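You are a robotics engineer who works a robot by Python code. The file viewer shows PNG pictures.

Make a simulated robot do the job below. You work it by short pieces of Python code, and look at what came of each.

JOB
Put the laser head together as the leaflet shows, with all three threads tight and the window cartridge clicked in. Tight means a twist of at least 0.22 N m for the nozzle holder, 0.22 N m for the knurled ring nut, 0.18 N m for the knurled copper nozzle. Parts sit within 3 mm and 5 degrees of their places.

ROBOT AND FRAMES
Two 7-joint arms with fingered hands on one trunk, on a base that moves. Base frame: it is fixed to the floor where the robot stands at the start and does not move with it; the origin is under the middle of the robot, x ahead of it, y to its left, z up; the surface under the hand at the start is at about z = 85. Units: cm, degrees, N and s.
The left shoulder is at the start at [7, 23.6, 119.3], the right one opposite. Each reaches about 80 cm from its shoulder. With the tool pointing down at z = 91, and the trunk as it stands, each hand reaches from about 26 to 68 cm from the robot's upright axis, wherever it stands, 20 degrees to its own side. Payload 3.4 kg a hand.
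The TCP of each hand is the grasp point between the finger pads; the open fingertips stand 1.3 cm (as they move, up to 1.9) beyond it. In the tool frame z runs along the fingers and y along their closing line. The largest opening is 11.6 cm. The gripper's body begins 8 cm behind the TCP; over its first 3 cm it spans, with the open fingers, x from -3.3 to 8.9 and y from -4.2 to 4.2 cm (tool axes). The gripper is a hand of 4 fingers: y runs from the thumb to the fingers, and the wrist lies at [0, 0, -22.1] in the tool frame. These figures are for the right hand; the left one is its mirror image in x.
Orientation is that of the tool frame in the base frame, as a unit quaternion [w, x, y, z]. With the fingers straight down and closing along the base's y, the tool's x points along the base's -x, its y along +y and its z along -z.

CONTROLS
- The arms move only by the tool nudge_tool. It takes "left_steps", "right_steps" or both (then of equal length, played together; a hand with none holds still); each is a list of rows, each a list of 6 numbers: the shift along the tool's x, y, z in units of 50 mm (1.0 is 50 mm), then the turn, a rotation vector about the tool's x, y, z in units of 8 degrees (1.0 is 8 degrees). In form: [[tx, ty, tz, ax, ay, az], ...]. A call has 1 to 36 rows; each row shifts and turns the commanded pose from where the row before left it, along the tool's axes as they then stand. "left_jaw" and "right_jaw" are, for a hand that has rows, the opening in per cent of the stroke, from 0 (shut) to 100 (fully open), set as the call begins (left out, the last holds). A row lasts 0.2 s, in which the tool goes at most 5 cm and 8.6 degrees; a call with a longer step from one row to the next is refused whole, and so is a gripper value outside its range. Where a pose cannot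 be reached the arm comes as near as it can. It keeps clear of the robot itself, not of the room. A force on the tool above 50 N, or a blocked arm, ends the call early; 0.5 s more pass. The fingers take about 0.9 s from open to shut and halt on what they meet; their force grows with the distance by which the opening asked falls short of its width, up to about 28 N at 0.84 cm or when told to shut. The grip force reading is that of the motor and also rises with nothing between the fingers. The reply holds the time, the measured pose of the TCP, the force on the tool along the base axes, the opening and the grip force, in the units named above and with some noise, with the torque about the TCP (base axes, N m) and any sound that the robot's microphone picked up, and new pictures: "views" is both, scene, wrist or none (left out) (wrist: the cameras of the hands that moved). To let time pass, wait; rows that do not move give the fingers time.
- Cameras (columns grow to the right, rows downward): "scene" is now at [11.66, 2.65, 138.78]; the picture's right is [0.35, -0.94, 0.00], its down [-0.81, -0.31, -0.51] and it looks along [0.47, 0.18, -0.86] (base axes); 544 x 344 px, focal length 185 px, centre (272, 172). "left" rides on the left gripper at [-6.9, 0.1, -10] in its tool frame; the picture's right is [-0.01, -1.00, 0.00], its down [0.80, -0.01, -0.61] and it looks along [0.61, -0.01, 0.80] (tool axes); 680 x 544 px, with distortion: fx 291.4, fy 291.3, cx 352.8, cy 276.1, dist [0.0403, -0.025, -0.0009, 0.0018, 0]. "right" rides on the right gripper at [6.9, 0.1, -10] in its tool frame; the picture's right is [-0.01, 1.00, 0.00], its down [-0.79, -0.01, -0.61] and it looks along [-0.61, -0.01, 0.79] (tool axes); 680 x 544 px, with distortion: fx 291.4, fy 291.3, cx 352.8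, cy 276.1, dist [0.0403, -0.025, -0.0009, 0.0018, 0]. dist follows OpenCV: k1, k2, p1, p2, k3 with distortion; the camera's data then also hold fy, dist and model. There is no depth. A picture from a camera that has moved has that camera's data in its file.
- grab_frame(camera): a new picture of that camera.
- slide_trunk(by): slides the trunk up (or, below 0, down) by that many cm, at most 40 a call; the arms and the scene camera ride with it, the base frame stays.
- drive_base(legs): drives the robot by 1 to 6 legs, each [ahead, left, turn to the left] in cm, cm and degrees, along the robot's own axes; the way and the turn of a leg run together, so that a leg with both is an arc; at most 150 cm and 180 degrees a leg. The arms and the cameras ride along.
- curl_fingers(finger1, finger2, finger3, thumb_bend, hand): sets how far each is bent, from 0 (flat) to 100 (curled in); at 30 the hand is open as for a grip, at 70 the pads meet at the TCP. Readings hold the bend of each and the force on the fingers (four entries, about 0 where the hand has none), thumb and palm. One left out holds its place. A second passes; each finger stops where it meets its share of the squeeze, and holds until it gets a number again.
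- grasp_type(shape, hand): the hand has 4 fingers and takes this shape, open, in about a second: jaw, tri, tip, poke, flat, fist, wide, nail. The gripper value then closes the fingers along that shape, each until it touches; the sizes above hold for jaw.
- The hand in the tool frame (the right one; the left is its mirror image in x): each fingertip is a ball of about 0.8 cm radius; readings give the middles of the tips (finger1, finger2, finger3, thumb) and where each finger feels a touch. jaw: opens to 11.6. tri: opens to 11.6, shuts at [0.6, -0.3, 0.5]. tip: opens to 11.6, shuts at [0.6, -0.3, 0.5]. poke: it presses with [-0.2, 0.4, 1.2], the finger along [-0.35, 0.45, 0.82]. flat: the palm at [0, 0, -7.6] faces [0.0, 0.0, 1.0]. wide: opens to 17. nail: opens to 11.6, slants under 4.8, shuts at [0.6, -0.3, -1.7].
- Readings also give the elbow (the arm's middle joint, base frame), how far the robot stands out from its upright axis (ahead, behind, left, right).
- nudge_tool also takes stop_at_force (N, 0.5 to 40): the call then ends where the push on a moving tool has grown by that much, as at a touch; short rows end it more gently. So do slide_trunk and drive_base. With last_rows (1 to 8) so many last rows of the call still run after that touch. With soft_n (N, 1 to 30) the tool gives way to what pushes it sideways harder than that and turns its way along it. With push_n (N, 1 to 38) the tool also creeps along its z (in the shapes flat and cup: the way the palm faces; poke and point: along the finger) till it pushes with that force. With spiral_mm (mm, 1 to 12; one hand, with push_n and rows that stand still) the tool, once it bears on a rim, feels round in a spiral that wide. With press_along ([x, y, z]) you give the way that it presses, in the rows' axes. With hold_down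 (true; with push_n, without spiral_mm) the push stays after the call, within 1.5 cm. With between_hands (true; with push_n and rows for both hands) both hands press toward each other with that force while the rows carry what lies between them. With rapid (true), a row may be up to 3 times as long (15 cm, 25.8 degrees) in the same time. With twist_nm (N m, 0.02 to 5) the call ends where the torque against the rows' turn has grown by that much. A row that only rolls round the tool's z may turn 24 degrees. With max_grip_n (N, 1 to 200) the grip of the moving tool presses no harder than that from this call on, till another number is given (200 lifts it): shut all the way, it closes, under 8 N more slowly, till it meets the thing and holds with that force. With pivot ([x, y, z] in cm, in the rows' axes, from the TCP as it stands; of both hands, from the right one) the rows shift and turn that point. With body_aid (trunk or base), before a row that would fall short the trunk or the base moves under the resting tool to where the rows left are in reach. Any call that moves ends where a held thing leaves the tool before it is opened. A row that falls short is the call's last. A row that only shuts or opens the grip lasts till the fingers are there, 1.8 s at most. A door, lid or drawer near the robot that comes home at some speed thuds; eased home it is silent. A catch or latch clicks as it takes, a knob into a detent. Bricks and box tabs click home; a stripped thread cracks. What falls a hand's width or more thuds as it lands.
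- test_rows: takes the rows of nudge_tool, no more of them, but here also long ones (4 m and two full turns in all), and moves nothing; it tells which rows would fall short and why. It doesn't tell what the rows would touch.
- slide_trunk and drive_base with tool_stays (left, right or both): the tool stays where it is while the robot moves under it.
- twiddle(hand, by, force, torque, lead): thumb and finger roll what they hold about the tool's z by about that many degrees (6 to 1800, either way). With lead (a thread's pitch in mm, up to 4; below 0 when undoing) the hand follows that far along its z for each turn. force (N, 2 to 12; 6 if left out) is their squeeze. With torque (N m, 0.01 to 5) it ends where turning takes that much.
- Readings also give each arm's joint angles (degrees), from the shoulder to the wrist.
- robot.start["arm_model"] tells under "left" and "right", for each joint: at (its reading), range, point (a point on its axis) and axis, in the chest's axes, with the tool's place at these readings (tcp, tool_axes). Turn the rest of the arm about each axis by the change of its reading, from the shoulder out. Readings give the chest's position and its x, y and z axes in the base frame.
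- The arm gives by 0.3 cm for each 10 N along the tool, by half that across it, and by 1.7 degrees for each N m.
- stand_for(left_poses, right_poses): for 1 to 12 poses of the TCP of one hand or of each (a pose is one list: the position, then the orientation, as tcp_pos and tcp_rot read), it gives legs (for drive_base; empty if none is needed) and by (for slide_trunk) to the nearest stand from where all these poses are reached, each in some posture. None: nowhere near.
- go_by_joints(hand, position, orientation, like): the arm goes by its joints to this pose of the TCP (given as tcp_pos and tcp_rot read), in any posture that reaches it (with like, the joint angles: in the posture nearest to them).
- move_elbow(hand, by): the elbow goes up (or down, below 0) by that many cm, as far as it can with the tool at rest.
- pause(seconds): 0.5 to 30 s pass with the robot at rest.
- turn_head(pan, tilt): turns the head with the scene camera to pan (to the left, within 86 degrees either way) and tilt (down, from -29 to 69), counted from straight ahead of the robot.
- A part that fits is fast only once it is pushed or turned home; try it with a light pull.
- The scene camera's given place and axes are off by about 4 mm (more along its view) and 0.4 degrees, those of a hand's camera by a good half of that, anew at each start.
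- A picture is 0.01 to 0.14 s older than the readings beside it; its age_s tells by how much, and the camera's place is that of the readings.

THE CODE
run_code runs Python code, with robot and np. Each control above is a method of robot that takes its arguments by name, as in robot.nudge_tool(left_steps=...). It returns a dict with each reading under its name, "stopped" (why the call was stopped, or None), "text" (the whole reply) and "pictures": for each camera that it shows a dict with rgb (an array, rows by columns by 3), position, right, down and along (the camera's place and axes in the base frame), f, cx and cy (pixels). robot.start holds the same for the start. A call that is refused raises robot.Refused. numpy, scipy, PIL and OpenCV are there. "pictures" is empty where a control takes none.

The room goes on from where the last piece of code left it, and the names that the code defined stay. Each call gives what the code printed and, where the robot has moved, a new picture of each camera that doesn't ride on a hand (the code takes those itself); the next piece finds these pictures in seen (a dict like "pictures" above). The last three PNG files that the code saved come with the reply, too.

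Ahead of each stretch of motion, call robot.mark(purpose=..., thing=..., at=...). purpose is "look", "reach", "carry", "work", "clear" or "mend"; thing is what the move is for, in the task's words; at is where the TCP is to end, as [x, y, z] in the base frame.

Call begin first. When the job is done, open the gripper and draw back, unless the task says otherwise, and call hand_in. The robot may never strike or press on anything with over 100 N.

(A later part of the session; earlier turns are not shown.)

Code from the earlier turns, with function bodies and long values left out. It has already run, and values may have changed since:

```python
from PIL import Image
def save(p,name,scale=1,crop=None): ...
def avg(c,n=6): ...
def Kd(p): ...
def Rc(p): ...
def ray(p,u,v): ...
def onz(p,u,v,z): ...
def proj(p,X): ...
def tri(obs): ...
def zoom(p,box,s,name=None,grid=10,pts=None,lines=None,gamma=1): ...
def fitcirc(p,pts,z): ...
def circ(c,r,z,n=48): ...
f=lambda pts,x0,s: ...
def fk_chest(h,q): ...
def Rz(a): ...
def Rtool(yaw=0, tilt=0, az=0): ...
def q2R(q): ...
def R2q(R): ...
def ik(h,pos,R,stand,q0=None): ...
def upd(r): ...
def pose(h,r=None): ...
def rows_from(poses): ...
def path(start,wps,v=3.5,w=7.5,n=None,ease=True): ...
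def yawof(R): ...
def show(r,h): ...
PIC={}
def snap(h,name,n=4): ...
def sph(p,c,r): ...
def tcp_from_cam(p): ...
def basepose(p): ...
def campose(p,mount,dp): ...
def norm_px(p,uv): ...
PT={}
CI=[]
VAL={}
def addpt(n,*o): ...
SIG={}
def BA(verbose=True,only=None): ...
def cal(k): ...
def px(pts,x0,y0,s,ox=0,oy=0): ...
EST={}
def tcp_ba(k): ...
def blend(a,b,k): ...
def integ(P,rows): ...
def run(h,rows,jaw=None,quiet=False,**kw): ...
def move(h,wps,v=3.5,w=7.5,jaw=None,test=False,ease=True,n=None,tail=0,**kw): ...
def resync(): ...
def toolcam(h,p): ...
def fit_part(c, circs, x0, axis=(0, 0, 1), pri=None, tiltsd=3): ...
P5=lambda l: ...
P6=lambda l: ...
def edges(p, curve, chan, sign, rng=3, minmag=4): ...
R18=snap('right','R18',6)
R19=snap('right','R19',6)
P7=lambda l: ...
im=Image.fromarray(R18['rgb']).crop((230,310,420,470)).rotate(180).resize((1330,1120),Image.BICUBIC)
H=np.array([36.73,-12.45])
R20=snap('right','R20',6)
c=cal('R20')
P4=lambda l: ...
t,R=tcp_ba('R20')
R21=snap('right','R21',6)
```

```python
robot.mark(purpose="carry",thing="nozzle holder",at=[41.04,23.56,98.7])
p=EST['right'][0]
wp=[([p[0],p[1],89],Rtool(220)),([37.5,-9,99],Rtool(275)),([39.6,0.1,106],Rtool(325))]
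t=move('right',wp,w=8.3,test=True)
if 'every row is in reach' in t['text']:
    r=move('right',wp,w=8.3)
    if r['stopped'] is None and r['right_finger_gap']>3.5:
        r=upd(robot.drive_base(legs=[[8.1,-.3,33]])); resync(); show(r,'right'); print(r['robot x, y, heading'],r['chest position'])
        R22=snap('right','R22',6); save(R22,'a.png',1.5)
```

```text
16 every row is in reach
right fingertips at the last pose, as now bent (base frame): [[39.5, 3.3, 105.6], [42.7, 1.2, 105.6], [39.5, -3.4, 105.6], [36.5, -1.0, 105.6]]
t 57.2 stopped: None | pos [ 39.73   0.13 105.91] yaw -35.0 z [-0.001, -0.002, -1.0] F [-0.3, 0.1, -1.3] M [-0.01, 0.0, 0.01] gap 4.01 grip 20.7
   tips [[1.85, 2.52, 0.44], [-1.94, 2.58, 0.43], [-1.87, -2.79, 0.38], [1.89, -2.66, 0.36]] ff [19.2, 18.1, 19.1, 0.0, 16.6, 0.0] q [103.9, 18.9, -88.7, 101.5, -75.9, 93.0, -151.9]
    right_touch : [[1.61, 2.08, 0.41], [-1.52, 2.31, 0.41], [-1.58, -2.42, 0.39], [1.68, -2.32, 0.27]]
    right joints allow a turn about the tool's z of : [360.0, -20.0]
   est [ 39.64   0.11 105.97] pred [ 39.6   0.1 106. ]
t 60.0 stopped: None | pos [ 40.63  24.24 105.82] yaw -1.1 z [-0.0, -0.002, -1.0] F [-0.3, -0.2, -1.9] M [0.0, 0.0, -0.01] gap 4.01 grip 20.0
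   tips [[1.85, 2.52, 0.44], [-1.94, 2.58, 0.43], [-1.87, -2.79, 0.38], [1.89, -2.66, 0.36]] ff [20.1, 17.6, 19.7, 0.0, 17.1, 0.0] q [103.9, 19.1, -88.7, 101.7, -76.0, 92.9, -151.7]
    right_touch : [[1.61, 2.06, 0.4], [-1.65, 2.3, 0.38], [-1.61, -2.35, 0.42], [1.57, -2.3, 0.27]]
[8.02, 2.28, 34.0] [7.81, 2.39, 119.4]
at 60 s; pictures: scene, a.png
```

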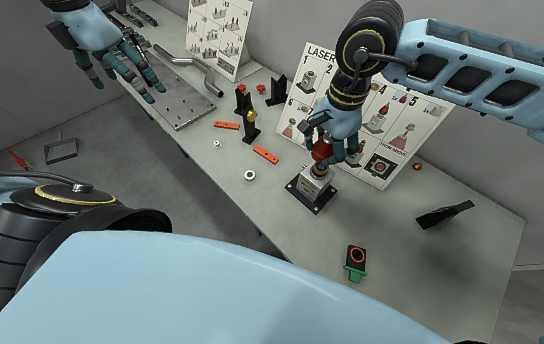

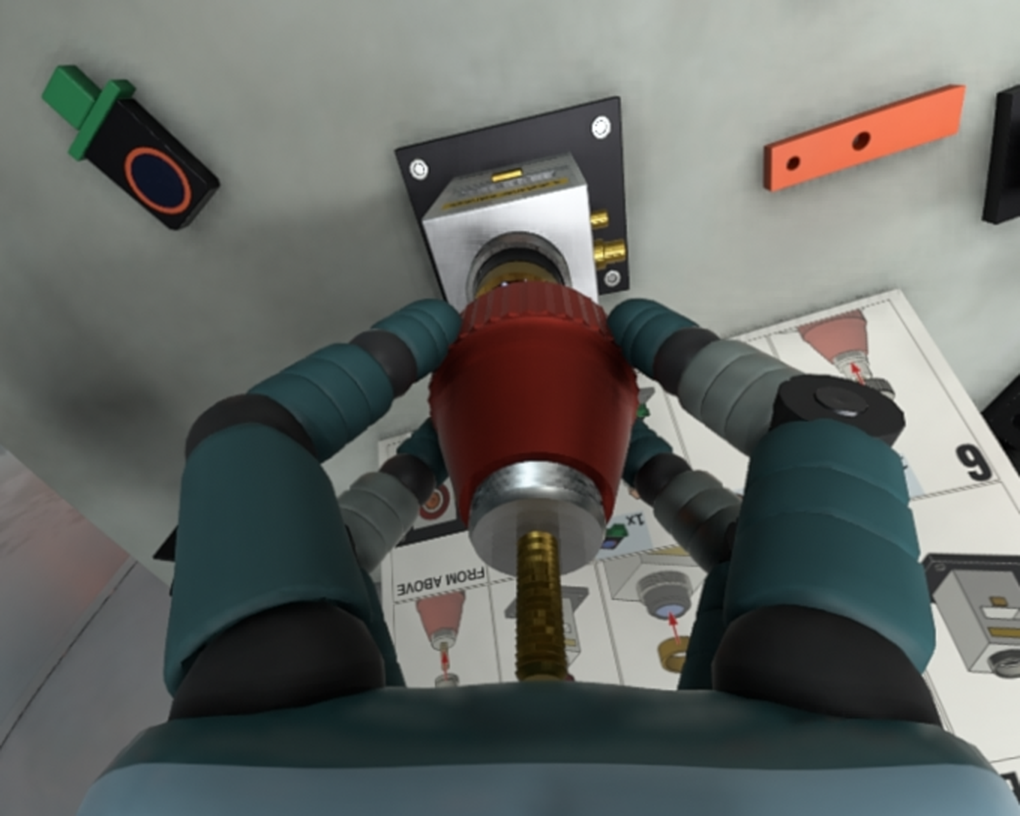

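```python
c=cal('R22')
zoom(R22,(255,55,435,215),7,'a.png',gamma=.8,pts=proj(c,[VAL[n] for n in ['nr','nl','s_nr','s_nl']]))
zoom(R22,(270,175,450,460),4,'b.png',gamma=.55)
zoom(R22,(20,35,155,160),8,'c.png',gamma=.55)
```

```text
at 60 s; pictures: a.png, b.png, c.png
```

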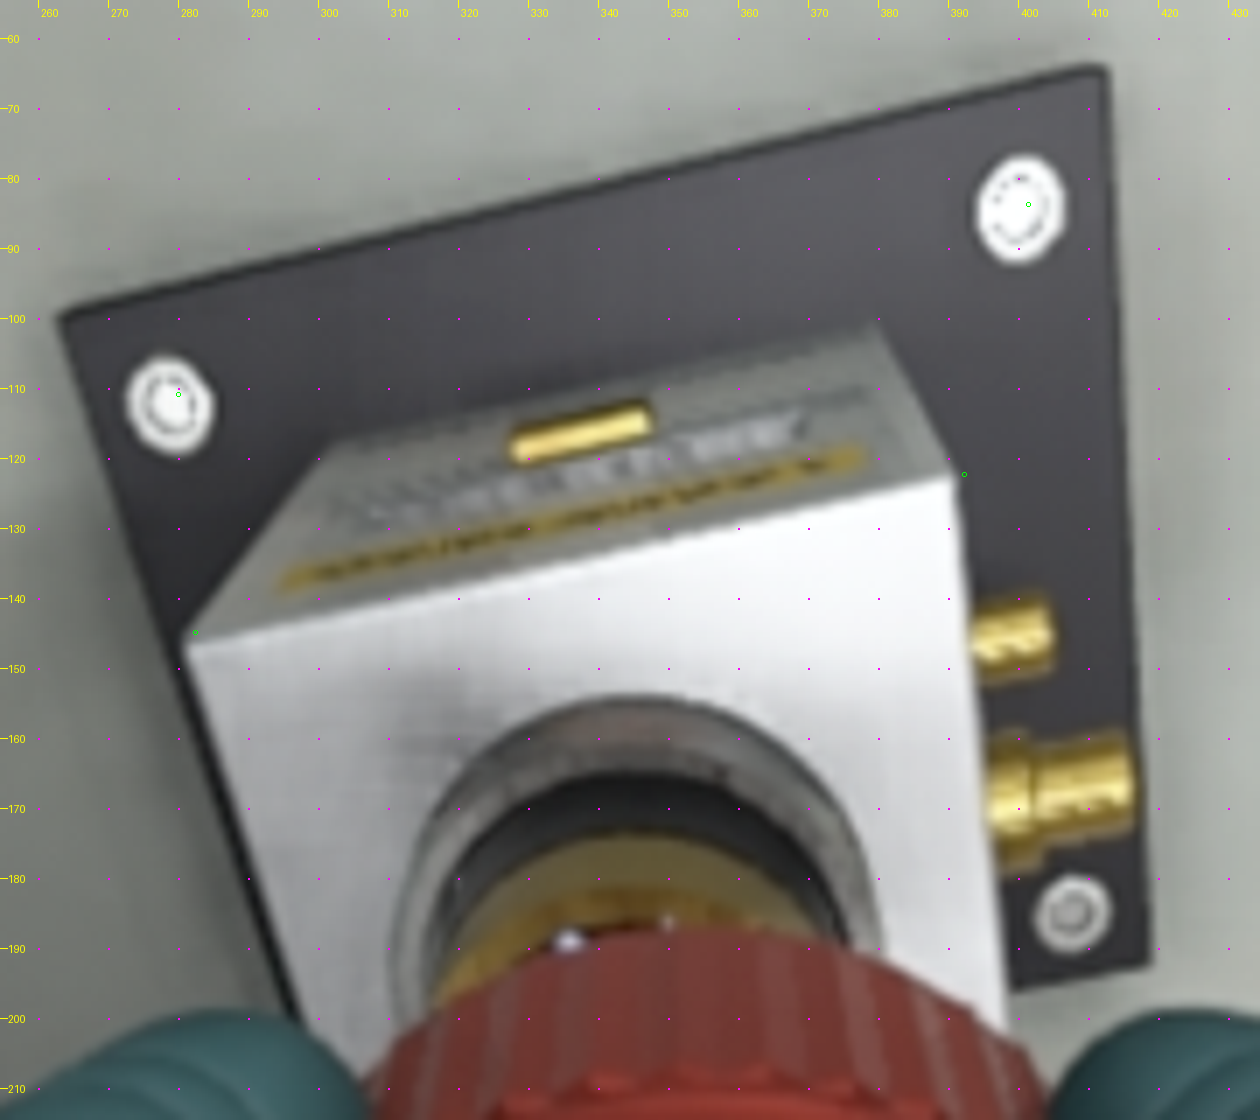

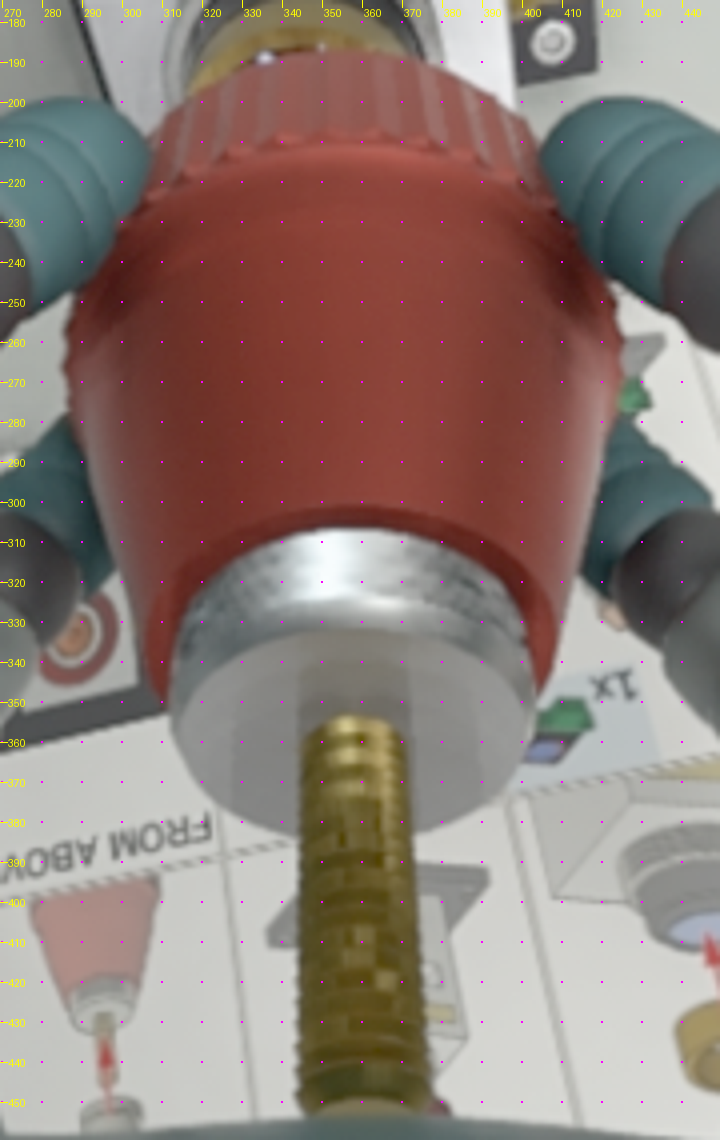

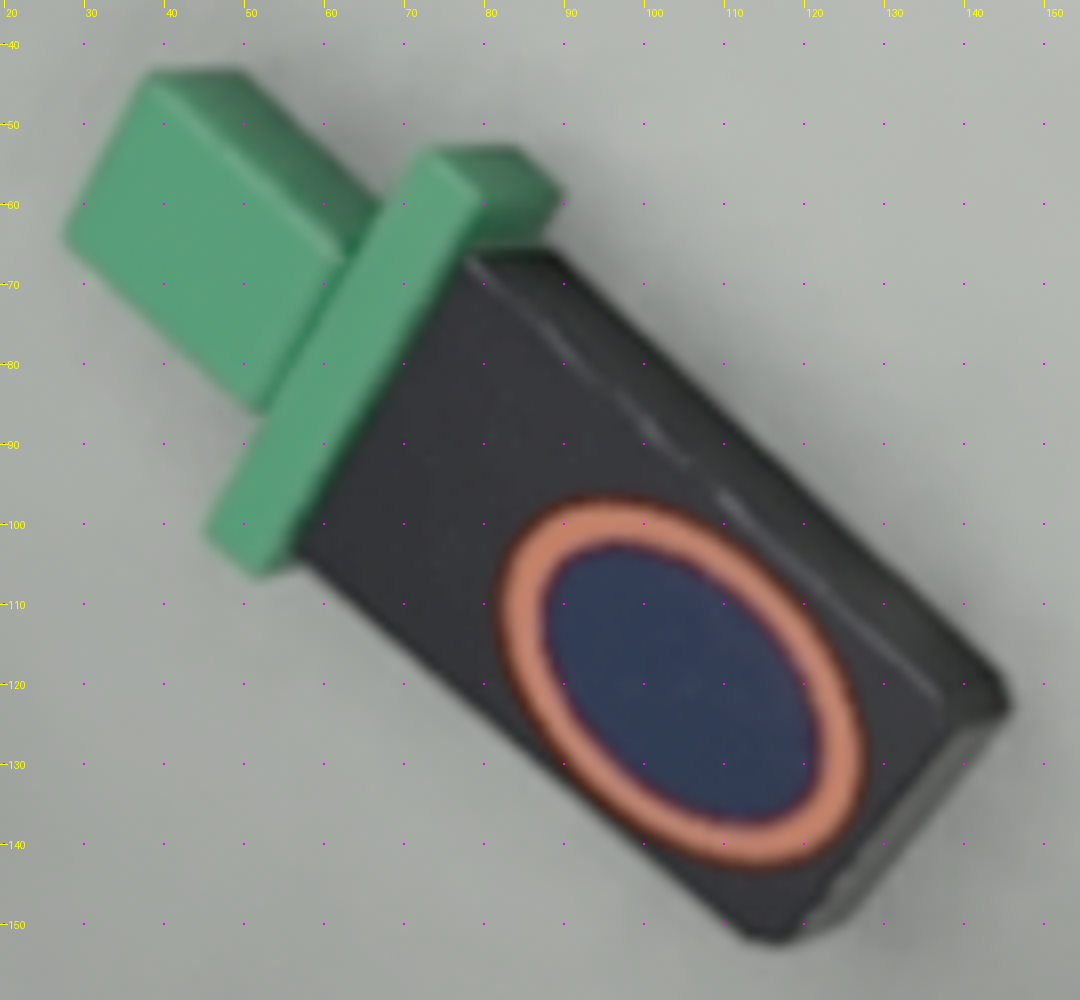

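```python
addpt('nr',('R22',280.6,146.7)); addpt('nl',('R22',391,122.2)); addpt('s_nr',('R22',279,112.4)); addpt('s_nl',('R22',400.4,84.4))
CI.append(('R22','body','body_z','col_r',px([(635,694),(500,745),(770,742),(425,840)],255,55,7)))
SIG['R22']=[.1,.1,.07,.1,.1,.12]
BA(only=['R22','body'])
tc=toolcam('right',R22); P4=lambda l:px(l,270,175,4); z0=VAL['tab_z'][0]
hv=lambda n:-(VAL[n][0]-z0)
circs=[(P4([(345,47),(220,82),(470,80)]),VAL['hold_r'][0],0),(P4([(64,355),(625,355)]),VAL['hold_r'][0],hv('hold_z1')),
 (P4([(350,505),(143,640),(558,635)]),VAL['cone_r'][0],hv('cone_z')),(P4([(352,527)]),VAL['neck_r'][0],hv('cone_z')),
 (P4([(352,629),(172,735),(536,730)]),VAL['neck_r'][0],hv('neck_z')),(P4([(353,715)]),VAL['stem_r'][0],hv('neck_z')),(P4([(365,1099),(299,1120),(432,1120)]),VAL['stem_r'][0],hv('stem_z'))]
xh,cv=fit_part(tc,circs,[-.1,-.1,1.83],pri=([-.1,-.1,1.83],[1,1,.07]))
EST['right']=tcp_ba('R22'); print(EST['right'][0],EST['right'][1][:,2].round(4).tolist())
```

```text
mount right [ 0.04 -0.24  0.37 -0.   -0.07 -0.15] [0.04 0.02 0.07 0.06 0.09 0.08]
mount left [ 0.09 -0.13  0.04 -0.02  0.03 -0.04] [0.12 0.15 0.14 0.18 0.18 0.18]
mount scene [ 0.04  0.17 -0.53  0.01  0.71  0.1 ] [0.2  0.21 0.15 0.2  0.18 0.15]
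dp R22 [-0.05  0.04 -0.04  0.02  0.01 -0.05]
body [41.05 23.52] +- [0.03 0.05]
body_z [95.94] +- [0.11]
body_zr [97.11] +- [0.11]
  big lens_r/lens_z0@R3 [-1.73  0.14  0.23  1.74  2.31]
  big neck_r/cone_z@R0 [-0.77 -2.24]
  big neck_r/neck_z@R20 [ 1.16  0.4  -0.75  2.33  1.19]
fit [-0.1  -0.1   1.72  0.51  0.25] +- [0.01 0.01 0.02 0.12 0.21] res [ 0.69 -0.82 -0.09 -0.12 -0.18 -1.34  0.41 -0.03  1.28 -0.35  0.5   0.48  0.51 -0.37  0.28  0.46  0.08  0.04 -0.    0.   -0.76]
[ 40.52  24.2  105.79] [-0.0008, -0.0024, -1.0]
at 60 s; pictures: none, as the robot has not moved
```

```python
B=np.array(VAL['body']); Rg=Rtool(0); ofs=Rg@np.array([-.1,-.1,1.75])
r=move('right',[(np.r_[B,101]-ofs,Rg),(np.r_[B,97.8]-ofs,Rg)],v=1.2)
R23=snap('right','R23',6); c=cal('R23')
zoom(R23,(245,95,465,255),5,'a.png',gamma=.8,pts=proj(c,[VAL[n] for n in ['nr','nl','s_nr','s_nl']]),lines=[proj(c,circ(B,2.36,95.95))])
```

```text
t 62.2 stopped: None | pos [41.16 23.71 99.65] yaw -0.1 z [0.002, 0.002, -1.0] F [0.8, 0.8, -2.7] M [-0.01, 0.0, -0.01] gap 4.01 grip 19.5
   tips [[1.85, 2.52, 0.44], [-1.94, 2.58, 0.43], [-1.87, -2.79, 0.38], [1.89, -2.66, 0.36]] ff [20.0, 17.9, 19.8, 0.0, 17.2, 0.1] q [98.2, 21.0, -93.6, 105.3, -83.1, 87.2, -152.1]
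    right_touch : [[1.57, 2.08, 0.41], [-1.58, 2.23, 0.41], [-1.58, -2.4, 0.41], [1.54, -2.31, 0.26]]
    right joints allow a turn about the tool's z of : [330.0, -20.0]
   est [41.01 23.65 99.58] pred [40.95 23.62 99.55]
at 62 s; pictures: scene, a.png
```

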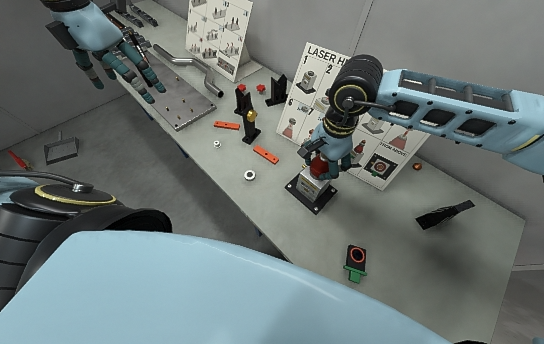

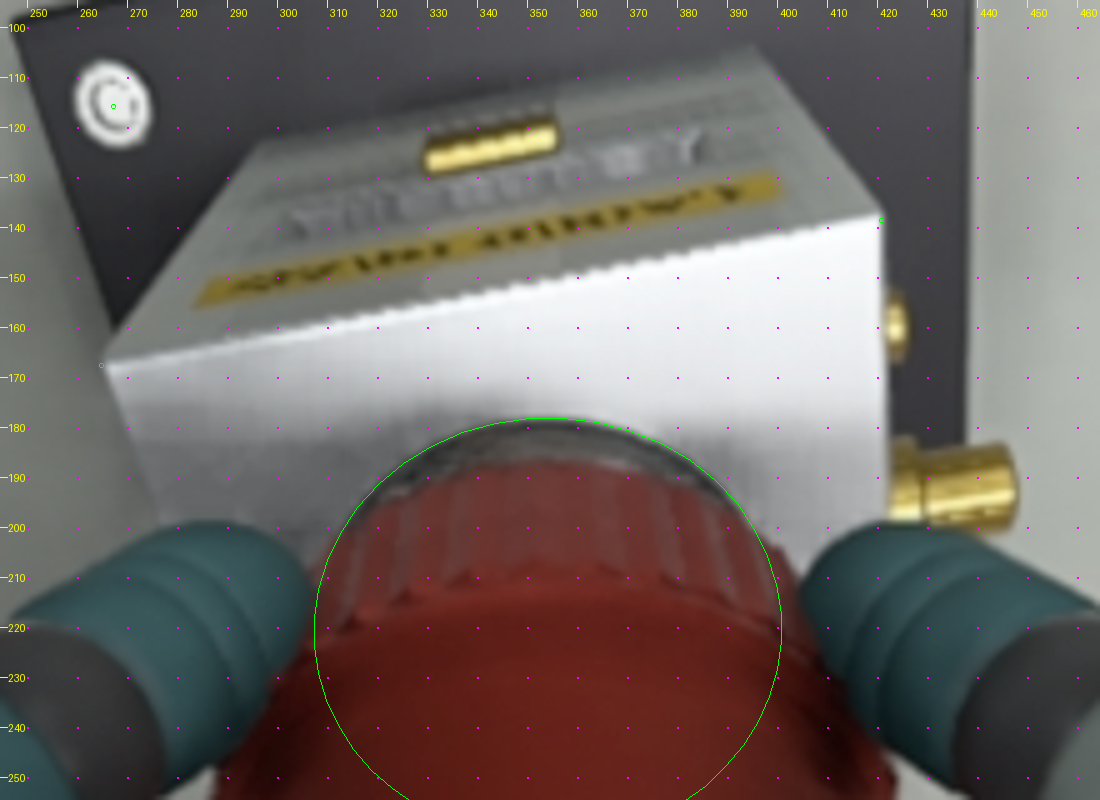

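```python
addpt('nr',('R23',265.3,167.3)); addpt('nl',('R23',421,137.3)); addpt('s_nr',('R23',267,115.2))
CI.append(('R23','body','body_z','col_r',px([(545,417),(420,450),(670,450)],245,95,5)))
BA(only=['R23','body'])
t,R=tcp_ba('R23'); EST['right']=(t,R); B=np.array(VAL['body']); w=t+R@np.array([-.1,-.1,1.75]); d=B-w[:2]; print(t,w,d)
r=move('right',[(t+[d[0],d[1],-.35],None),(t+[d[0],d[1],-1.9],None)],v=.25,ease=False,stop_at_force=4)
R24=snap('right','R24',4)
zoom(R24,(245,95,465,255),5,'a.png',gamma=.8)
```

```text
mount right [ 0.04 -0.24  0.37 -0.01 -0.06 -0.16] [0.04 0.02 0.07 0.06 0.09 0.08]
mount left [ 0.1  -0.12  0.03 -0.03  0.03 -0.05] [0.12 0.14 0.14 0.18 0.17 0.17]
mount scene [ 0.04  0.17 -0.54  0.01  0.71  0.1 ] [0.2  0.21 0.15 0.2  0.18 0.14]
dp R23 [ 0.02 -0.    0.02  0.   -0.   -0.  ]
body [41.05 23.53] +- [0.03 0.04]
body_z [95.93] +- [0.1]
body_zr [97.1] +- [0.11]
  big lens_r/lens_z0@R3 [-1.73  0.15  0.23  1.74  2.31]
  big neck_r/cone_z@R0 [-0.78 -2.25]
  big neck_r/neck_z@R20 [ 1.16  0.4  -0.75  2.33  1.19]
[41.07 23.64 99.65] [41.17 23.54 97.9 ] [-0.12 -0.02]
t 64.3 stopped: stopped in row 8 (right hand): the force on the tool changed by as much as was asked; the commanded pose now lies on the row's line, as far along as the tool got | pos [40.94 23.73 98.25] yaw -0.2 z [0.002, 0.004, -1.0] F [1.8, 0.8, -0.5] M [0.08, 0.01, -0.07] gap 4.01 grip 19.7
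   tips [[1.85, 2.52, 0.44], [-1.94, 2.58, 0.43], [-1.87, -2.79, 0.38], [1.85, -2.73, 0.38]] ff [19.8, 20.4, 21.5, 0.1, 20.2, 0.0] q [97.0, 21.0, -94.7, 105.7, -84.8, 85.9, -151.5]
    right_touch : [[1.63, 2.16, 0.48], [-1.59, 2.36, 0.41], [-1.66, -2.41, 0.39], [1.5, -2.31, 0.52]]
    right joints allow a turn about the tool's z of : [360.0, -20.0]
    stopped in row 8 (right hand) : the force on the tool changed by as much as was asked; the commanded pose now lies on the row's line, as far along as the tool got
   est [40.94 23.73 98.25] pred [40.94 23.62 97.75]
at 64 s; pictures: scene, a.png
```

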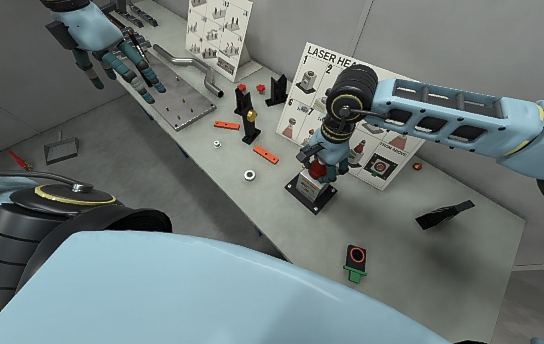

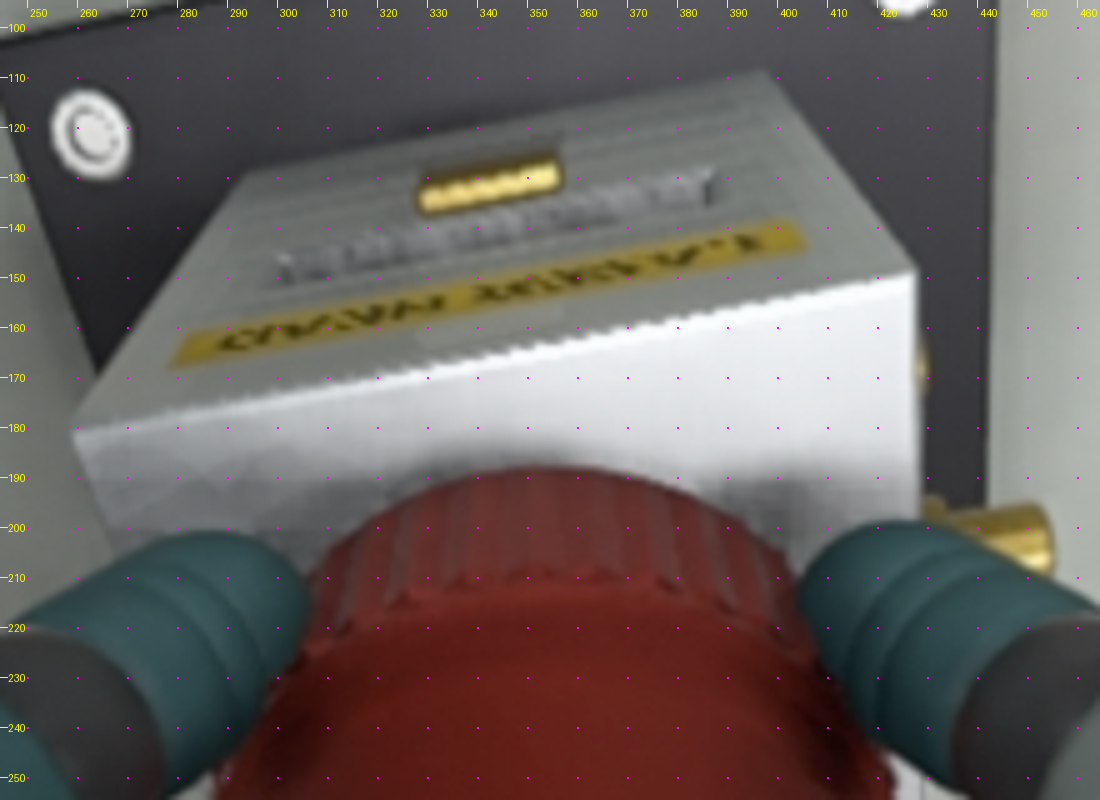

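```python
robot.mark(purpose="work",thing="nozzle holder",at=[41.0,23.6,97.75])
r=run('right',[[0,0,0,0,0,1.0]]+[[0,0,0,0,0,1.5]]*13,push_n=4,twist_nm=0.2,pivot=[-.1,-.1,0],max_grip_n=10)
R25=snap('right','R25',4); save(R25,'a.png',1.5)
```

```text
t 67.8 stopped: None | pos [41.17 23.46 98.15] yaw -163.9 z [-0.001, 0.004, -1.0] F [3.0, 0.0, 2.3] M [0.02, -0.07, 0.05] gap 4.07 grip 9.9
   tips [[1.9, 2.64, 0.36], [-1.92, 2.72, 0.31], [-1.87, -2.79, 0.38], [1.83, -2.82, 0.41]] ff [11.7, 9.4, 11.7, 0.0, 9.6, 0.1] q [99.3, 21.2, -97.3, 105.7, -82.8, 83.6, 11.4]
    right_touch : [[1.58, 2.1, 0.46], [-1.5, 2.26, 0.45], [-1.65, -2.44, 0.43], [1.48, -2.34, 0.41]]
    right joints allow a turn about the tool's z of : [160.0, -180.0]
   est [41.17 23.46 98.15] pred [40.94 23.73 98.25]
at 68 s; pictures: scene, a.png
```

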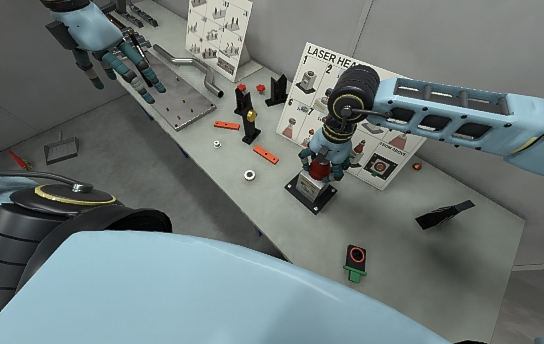

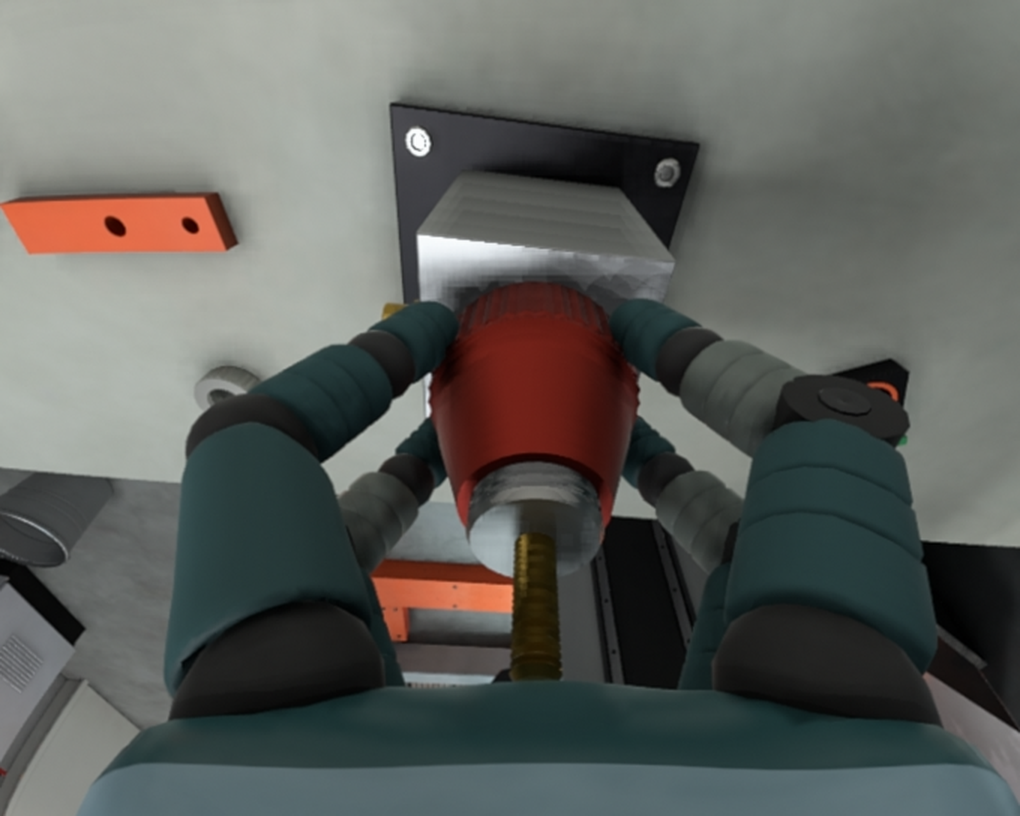

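```python
Rn=EST['right'][1]; d=Rn.T@np.array([.04,0,0])/5
r=run('right',[[d[0],d[1],0,0,0,1.0]]+[[0,0,0,0,0,1.5]]*12,push_n=4,twist_nm=0.2,pivot=[-.1,-.1,0])
R26=snap('right','R26',4); save(R26,'a.png',1.5)
im=Image.new('RGB',(1100,1000))
im.paste(zoom(R25,(250,60,470,215),5,gamma=.8),(0,0)); im.save('b.png')
```

```text
t 71.0 stopped: None | pos [40.93 23.51 98.24] yaw 44.0 z [0.001, -0.002, -1.0] F [1.7, 1.0, 1.9] M [0.01, -0.03, 0.04] gap 4.09 grip 9.6
   tips [[1.91, 2.51, 0.37], [-1.92, 2.72, 0.31], [-1.84, -2.95, 0.36], [1.83, -2.82, 0.41]] ff [10.1, 9.8, 12.6, 0.0, 10.0, 0.0] q [103.8, 19.9, -101.7, 105.6, -79.4, 80.0, 163.3]
    right_touch : [[1.55, 2.07, 0.42], [-1.53, 2.23, 0.42], [-1.67, -2.41, 0.39], [1.44, -2.39, 0.44]]
    right joints allow a turn about the tool's z of : [10.0, -330.0]
   est [40.93 23.51 98.24] pred [41.21 23.46 98.15]
at 71 s; pictures: scene, a.png, b.png
```

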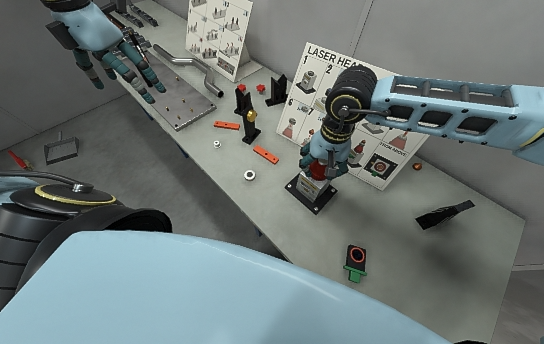

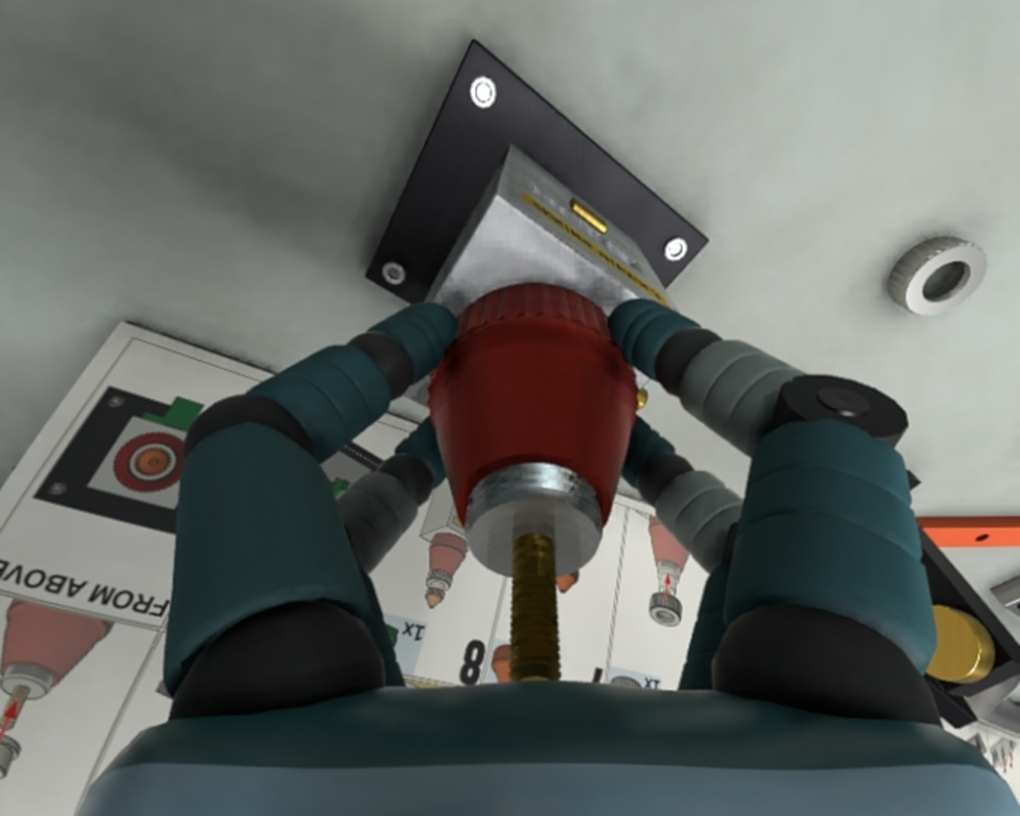

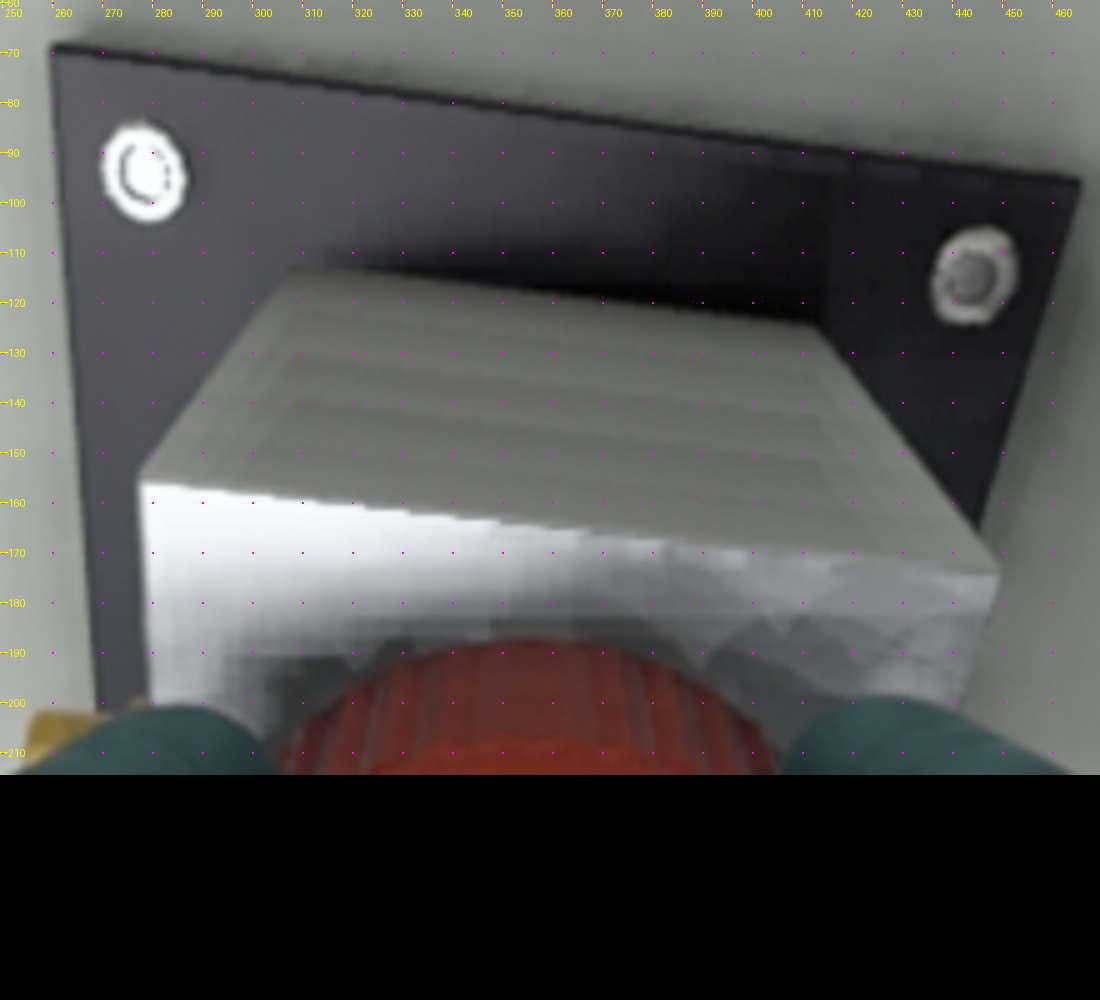

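```python
im=Image.new('RGB',(1300,1150))
im.paste(zoom(R26,(235,20,480,215),5,gamma=.8),(0,0)); im.save('b.png')
im=Image.new('RGB',(1350,750))
for i,p in enumerate([R24,R25,R26]): im.paste(zoom(p,(300,290,412,460),4,gamma=.55),(450*i,0))
im.save('a.png')
for k in ['R24','R25','R26']: print(k,tcp_from_cam(PIC[k])[0],PIC[k]['tcp'][0])
```

```text
R24 [40.87 23.57 98.27] [40.94 23.73 98.25]
R25 [41.13 23.55 98.31] [41.17 23.46 98.15]
R26 [40.95 23.48 98.28] [40.93 23.51 98.24]
at 71 s; pictures: b.png, a.png
```

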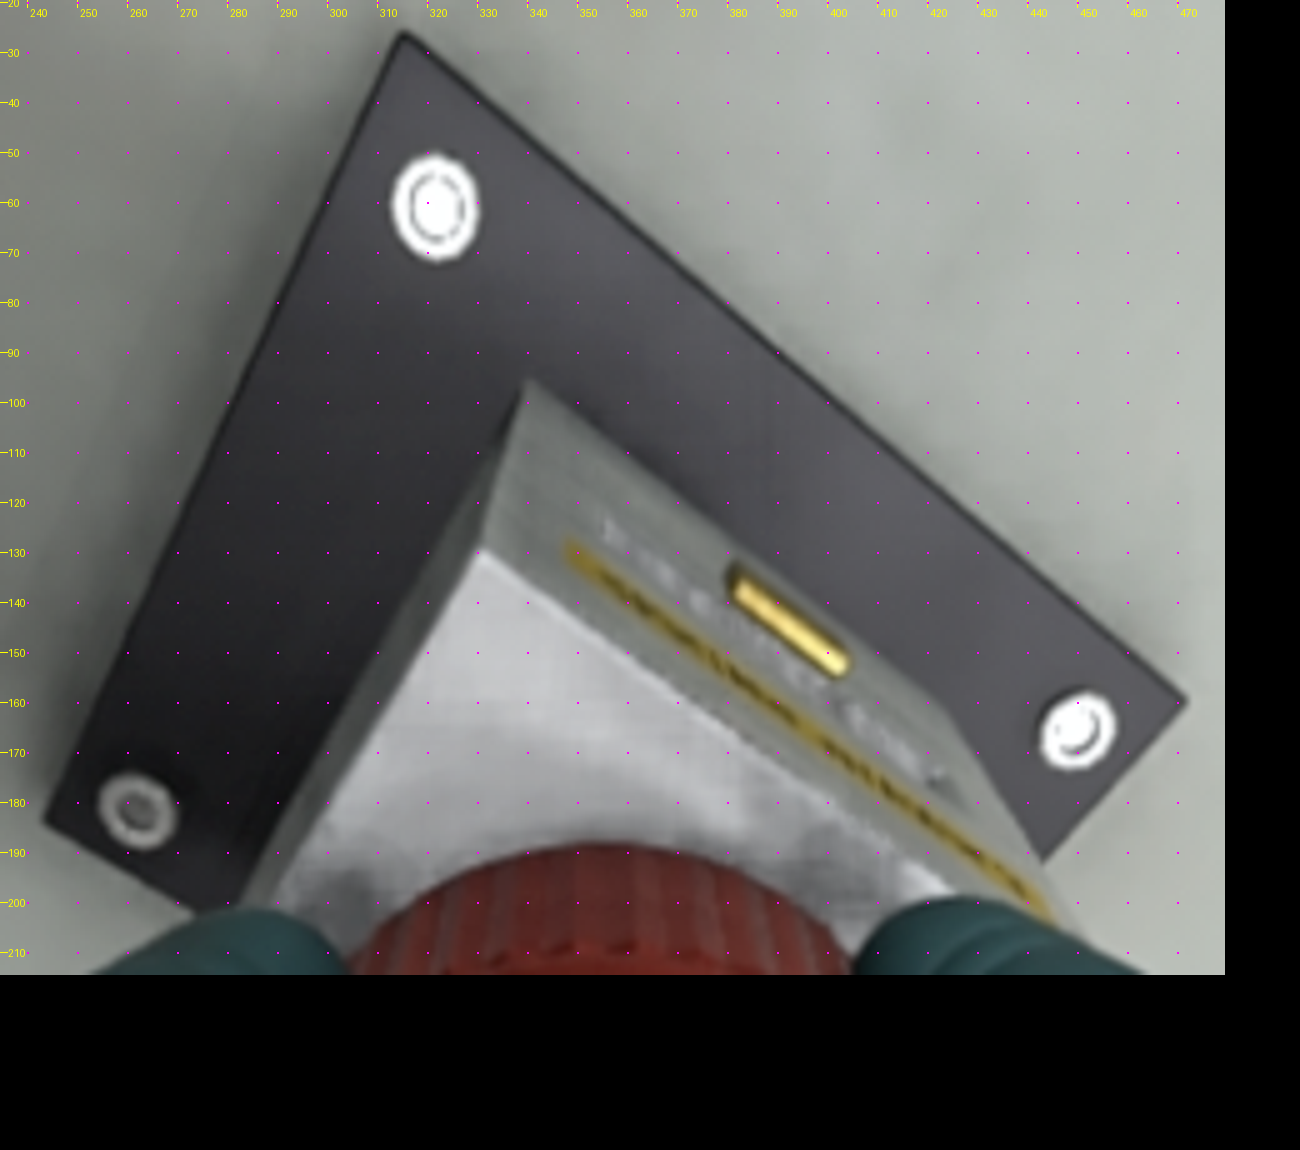

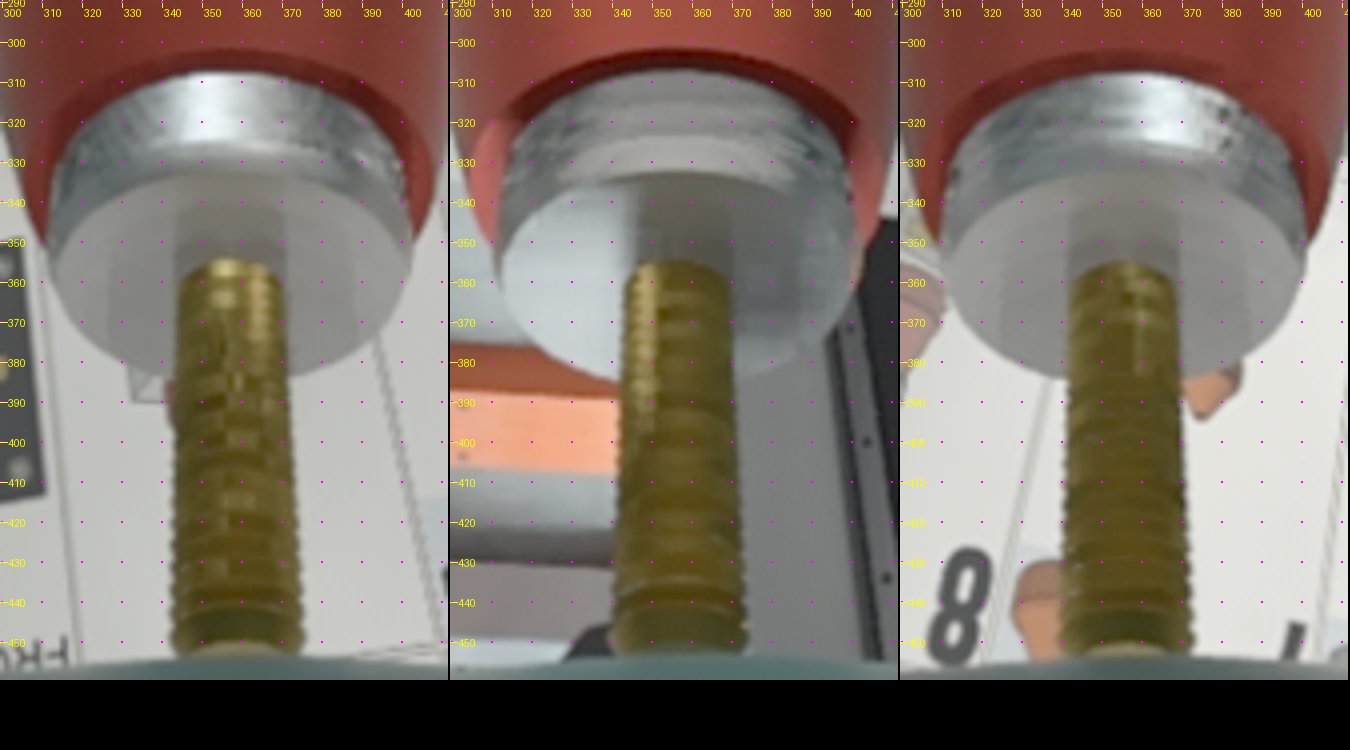

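```python
addpt('nr',('R24',258.7,181)); addpt('nl',('R24',427.8,148.5)); addpt('s_nr',('R24',262.7,121.2))
addpt('fl',('R25',277.3,155.6)); addpt('fr',('R25',449.7,174.5)); addpt('s_fr',('R25',444.4,114.6))
addpt('s_fl',('R25',278.1,93.8),('R22',407.7,185),('L0',501,10.7))
addpt('nr',('R26',330.6,129)); addpt('s_nr',('R26',321.6,61)); addpt('s_nl',('R26',450,165.6)); addpt('s_fr',('R26',262,181.7))
BA(only=['R24','R25','R26','body','n','f'])
for k in ['R23','R24','R25','R26']: print(k,tcp_ba(k)[0],np.round(tcp_ba(k)[1][:,2],4).tolist())
```

```text
mount right [ 0.04 -0.24  0.38 -0.03 -0.08 -0.15] [0.04 0.02 0.06 0.06 0.08 0.08]
mount left [ 0.11 -0.11 -0.01 -0.06  0.01 -0.05] [0.12 0.13 0.14 0.18 0.16 0.17]
mount scene [ 0.05  0.18 -0.56  0.02  0.68  0.1 ] [0.2  0.21 0.15 0.2  0.18 0.14]
dp R24 [ 0.04 -0.04  0.02  0.   -0.   -0.01]
dp R25 [ 0.01 -0.02 -0.02 -0.02  0.01 -0.  ]
dp R26 [-0.07  0.01 -0.07  0.02 -0.01 -0.01]
nr [38.21 19.57 95.92] +- [0.03 0.03 0.09]
fr [45.02 20.7  95.92] +- [0.03 0.03 0.09]
fl [43.86 27.51 95.88] +- [0.03 0.04 0.09]
nl [37.07 26.38 95.87] +- [0.03 0.04 0.1 ]
nut_top [27.81 38.96 86.43] +- [0.08 0.11 0.16]
noz_tip [76.88  8.63 87.18] +- [0.08 0.12 0.12]
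body [41.05 23.54] +- [0.03 0.03]
body_z [95.93] +- [0.09]
body_zr [97.1] +- [0.1]
noz [76.88  8.62] +- [0.07 0.07]
noz_r [1.31] +- [0.02]
noz_z1 [85.85] +- [0.07]
neck_r [1.29] +- [0.01]
neck_z [91.22] +- [0.07]
  big lens_r/lens_z0@R3 [-1.73  0.15  0.22  1.76  2.3 ]
  big neck_r/cone_z@R0 [-0.8  -2.24]
  big neck_r/neck_z@R20 [ 1.15  0.4  -0.74  2.33  1.17]
R23 [41.06 23.65 99.66] [0.0018, 0.0026, -1.0]
R24 [40.94 23.61 98.28] [0.0016, 0.0047, -1.0]
R25 [41.16 23.48 98.21] [-0.0012, 0.0035, -1.0]
R26 [40.87 23.51 98.19] [0.0006, -0.0029, -1.0]
at 71 s; pictures: none, as the robot has not moved
```

```python
EST['right']=tcp_ba('R26')
r=run('right',[[0,0,-.03,0,0,0]]*3+[[0]*6]*2)
print(r['text'])
```

```text
t 72.5 stopped: None | pos [40.91 23.56 98.28] yaw 44.3 z [0.001, -0.002, -1.0] F [0.3, -0.7, -5.8] M [0.04, -0.04, 0.05] gap 4.1 grip 10.3
   tips [[1.91, 2.51, 0.37], [-1.92, 2.72, 0.31], [-1.87, -2.91, 0.49], [1.95, -2.82, 0.4]] ff [9.8, 8.7, 10.7, 0.1, 9.5, 0.0] q [103.8, 19.8, -101.6, 105.5, -79.2, 80.1, 163.0]
    left_mean force : [-0.09, -0.12, 0.13]
    right_mean force : [0.1, -1.22, -6.8]
    right_touch : [[1.59, 2.13, 0.42], [-1.5, 2.18, 0.36], [-1.61, -2.35, 0.54], [1.44, -2.49, 0.38]]
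    right joints allow a turn about the tool's z of : [10.0, -330.0]
   est [40.88 23.53 98.53] pred [40.87 23.51 98.64]
clock: 72.5
left_tcp_pos: [12.2, 57.37, 114.54]
left_tcp_rot: [0.0, -0.293, 0.956, 0.0]
left_ft_force: [0.0, 0.0, -0.4]
left_mean force: [-0.09, -0.12, 0.13]
left_moment: [-0.03, 0.0, 0.04]
left_finger_gap: 11.58
left_grip_force: 0.1
left_shape: jaw
left_bend: [30.0, 30.0, 30.0, 30.0]
left_finger forces: [0.1, 0.0, 0.1, 0.1, 0.0, 0.0]
left_fingertips: [[-1.88, 6.58, 0.45], [1.92, 6.57, 0.51], [1.84, -6.58, 0.54], [-1.93, -6.63, 0.51]]
left_joint angles: [24.9, 115.7, -8.3, 110.1, -61.5, 98.3, -75.2]
left_elbow: [-15.41, 44.7, 131.14]
right_tcp_pos: [40.91, 23.56, 98.28]
right_tcp_rot: [0.0, -0.377, 0.926, -0.001]
right_ft_force: [0.3, -0.7, -5.8]
right_mean force: [0.1, -1.22, -6.8]
right_moment: [0.04, -0.04, 0.05]
right_finger_gap: 4.1
right_grip_force: 10.3
right_shape: jaw
right_bend: [58.0, 57.0, 56.0, 55.0]
right_finger forces: [9.8, 8.7, 10.7, 0.1, 9.5, 0.0]
right_fingertips: [[1.91, 2.51, 0.37], [-1.92, 2.72, 0.31], [-1.87, -2.91, 0.49], [1.95, -2.82, 0.4]]
right_touch: [[1.59, 2.13, 0.42], [-1.5, 2.18, 0.36], [-1.61, -2.35, 0.54], [1.44, -2.49, 0.38]]
right_joint angles: [103.8, 19.8, -101.6, 105.5, -79.2, 80.1, 163.0]
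right_elbow: [52.06, -4.53, 125.07]
right joints allow a turn about the tool's z of: [10.0, -330.0]
trunk travel left (down, up): [-70.0, 24.0]
robot x, y, heading: [8.02, 2.28, 34.0]
stands out: [44.1, 26.3, 55.5, 35.9]
chest position: [7.89, 2.36, 119.43]
chest axes: [[0.8301, 0.5576, -0.0026], [-0.5576, 0.8301, -0.001], [0.0016, 0.0023, 1.0]]
head pan, tilt: [20.7, 59.3]
at 73 s; pictures: scene
```

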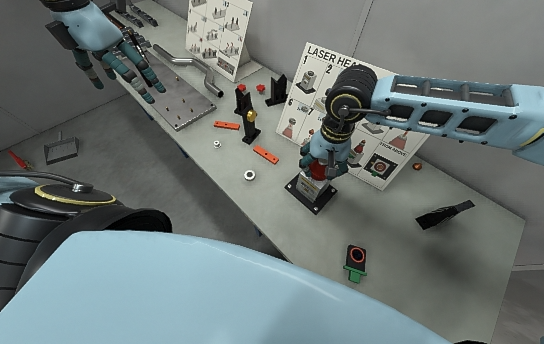

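```python
def twist_rows(deg,step,first=None):
    n=int(np.ceil(abs(deg)/step)); a=deg/n/8
    return [[0,0,0,0,0,a] for _ in range(n)]
Rn=EST['right'][1]; d=Rn.T@np.array([.14,0.0,-.35])/5
r=run('right',[[d[0],d[1],d[2],0,0,0],[0]*6]+twist_rows(-322,23.5),jaw=56)
r=run('right',[[0]*6],jaw=0,max_grip_n=8)
```

```text
t 76.5 stopped: None | pos [41.04 23.46 98.14] yaw 6.1 z [-0.002, 0.002, -1.0] F [-0.4, 0.1, 0.9] M [0.03, 0.02, 0.01] gap 6.44 grip 0.0
   tips [[1.88, 4.09, 0.34], [-1.83, 4.12, 0.43], [-1.95, -4.12, 0.49], [1.87, -3.97, 0.43]] ff [0.0, 0.0, 0.0, 0.0, 0.0, 0.0] q [94.2, 21.5, -92.3, 105.9, -86.6, 87.9, -157.9]
    right joints allow a turn about the tool's z of : [330.0, -10.0]
   est [41.03 23.51 98.17] pred [41.02 23.53 98.18]
t 78.2 stopped: None | pos [41.01 23.55 98.13] yaw 6.0 z [0.0, 0.0, -1.0] F [0.2, 0.6, 1.2] M [0.01, -0.02, -0.01] gap 4.08 grip 7.9
   tips [[1.8, 2.71, 0.43], [-1.97, 2.94, 0.43], [-1.92, -2.79, 0.47], [1.83, -2.7, 0.41]] ff [6.2, 7.3, 7.4, 0.0, 5.5, 0.0] q [94.2, 21.4, -92.4, 105.8, -86.6, 87.9, -157.8]
    left_mean force : [-0.08, -0.05, 0.02]
    right_mean force : [0.19, -0.21, 0.09]
    right_touch : [[1.5, 2.27, 0.43], [-1.67, 2.39, 0.46], [-1.54, -2.28, 0.37], [1.48, -2.28, 0.37]]
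    right joints allow a turn about the tool's z of : [330.0, -10.0]
   est [41.02 23.52 98.16] pred [41.03 23.51 98.17]
at 78 s; pictures: scene
```

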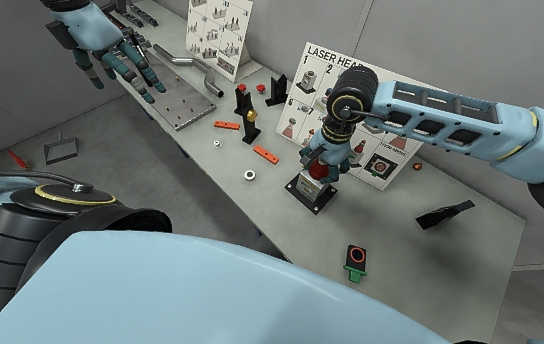

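```python
R27=snap('right','R27',4)
r=run('right',[[0,0,0,0,0,1.0]]+twist_rows(314,13.5),push_n=3,twist_nm=0.16)
R28=snap('right','R28',4)
im=Image.new('RGB',(1350,750))
for i,p in enumerate([R27,R28]): im.paste(zoom(p,(245,90,470,460),2,gamma=.55,grid=20),(450*i,0))
im.save('a.png')
```

```text
t 83.8 stopped: None | pos [41.02 23.43 97.84] yaw 44.3 z [0.0, 0.0, -1.0] F [-2.0, -0.4, 3.1] M [0.01, 0.0, 0.06] gap 4.05 grip 7.6
   tips [[1.8, 2.71, 0.43], [-1.89, 2.82, 0.39], [-1.92, -2.79, 0.47], [1.83, -2.7, 0.41]] ff [6.5, 8.5, 7.7, 0.0, 7.2, 0.1] q [96.9, 21.1, -95.5, 105.7, -84.7, 85.4, 163.8]
    right_touch : [[1.49, 2.32, 0.32], [-1.64, 2.34, 0.34], [-1.6, -2.37, 0.41], [1.51, -2.28, 0.41]]
    right joints allow a turn about the tool's z of : [10.0, -330.0]
   est [41.02 23.43 97.84] pred [41.02 23.52 98.16]
at 84 s; pictures: scene, a.png
```

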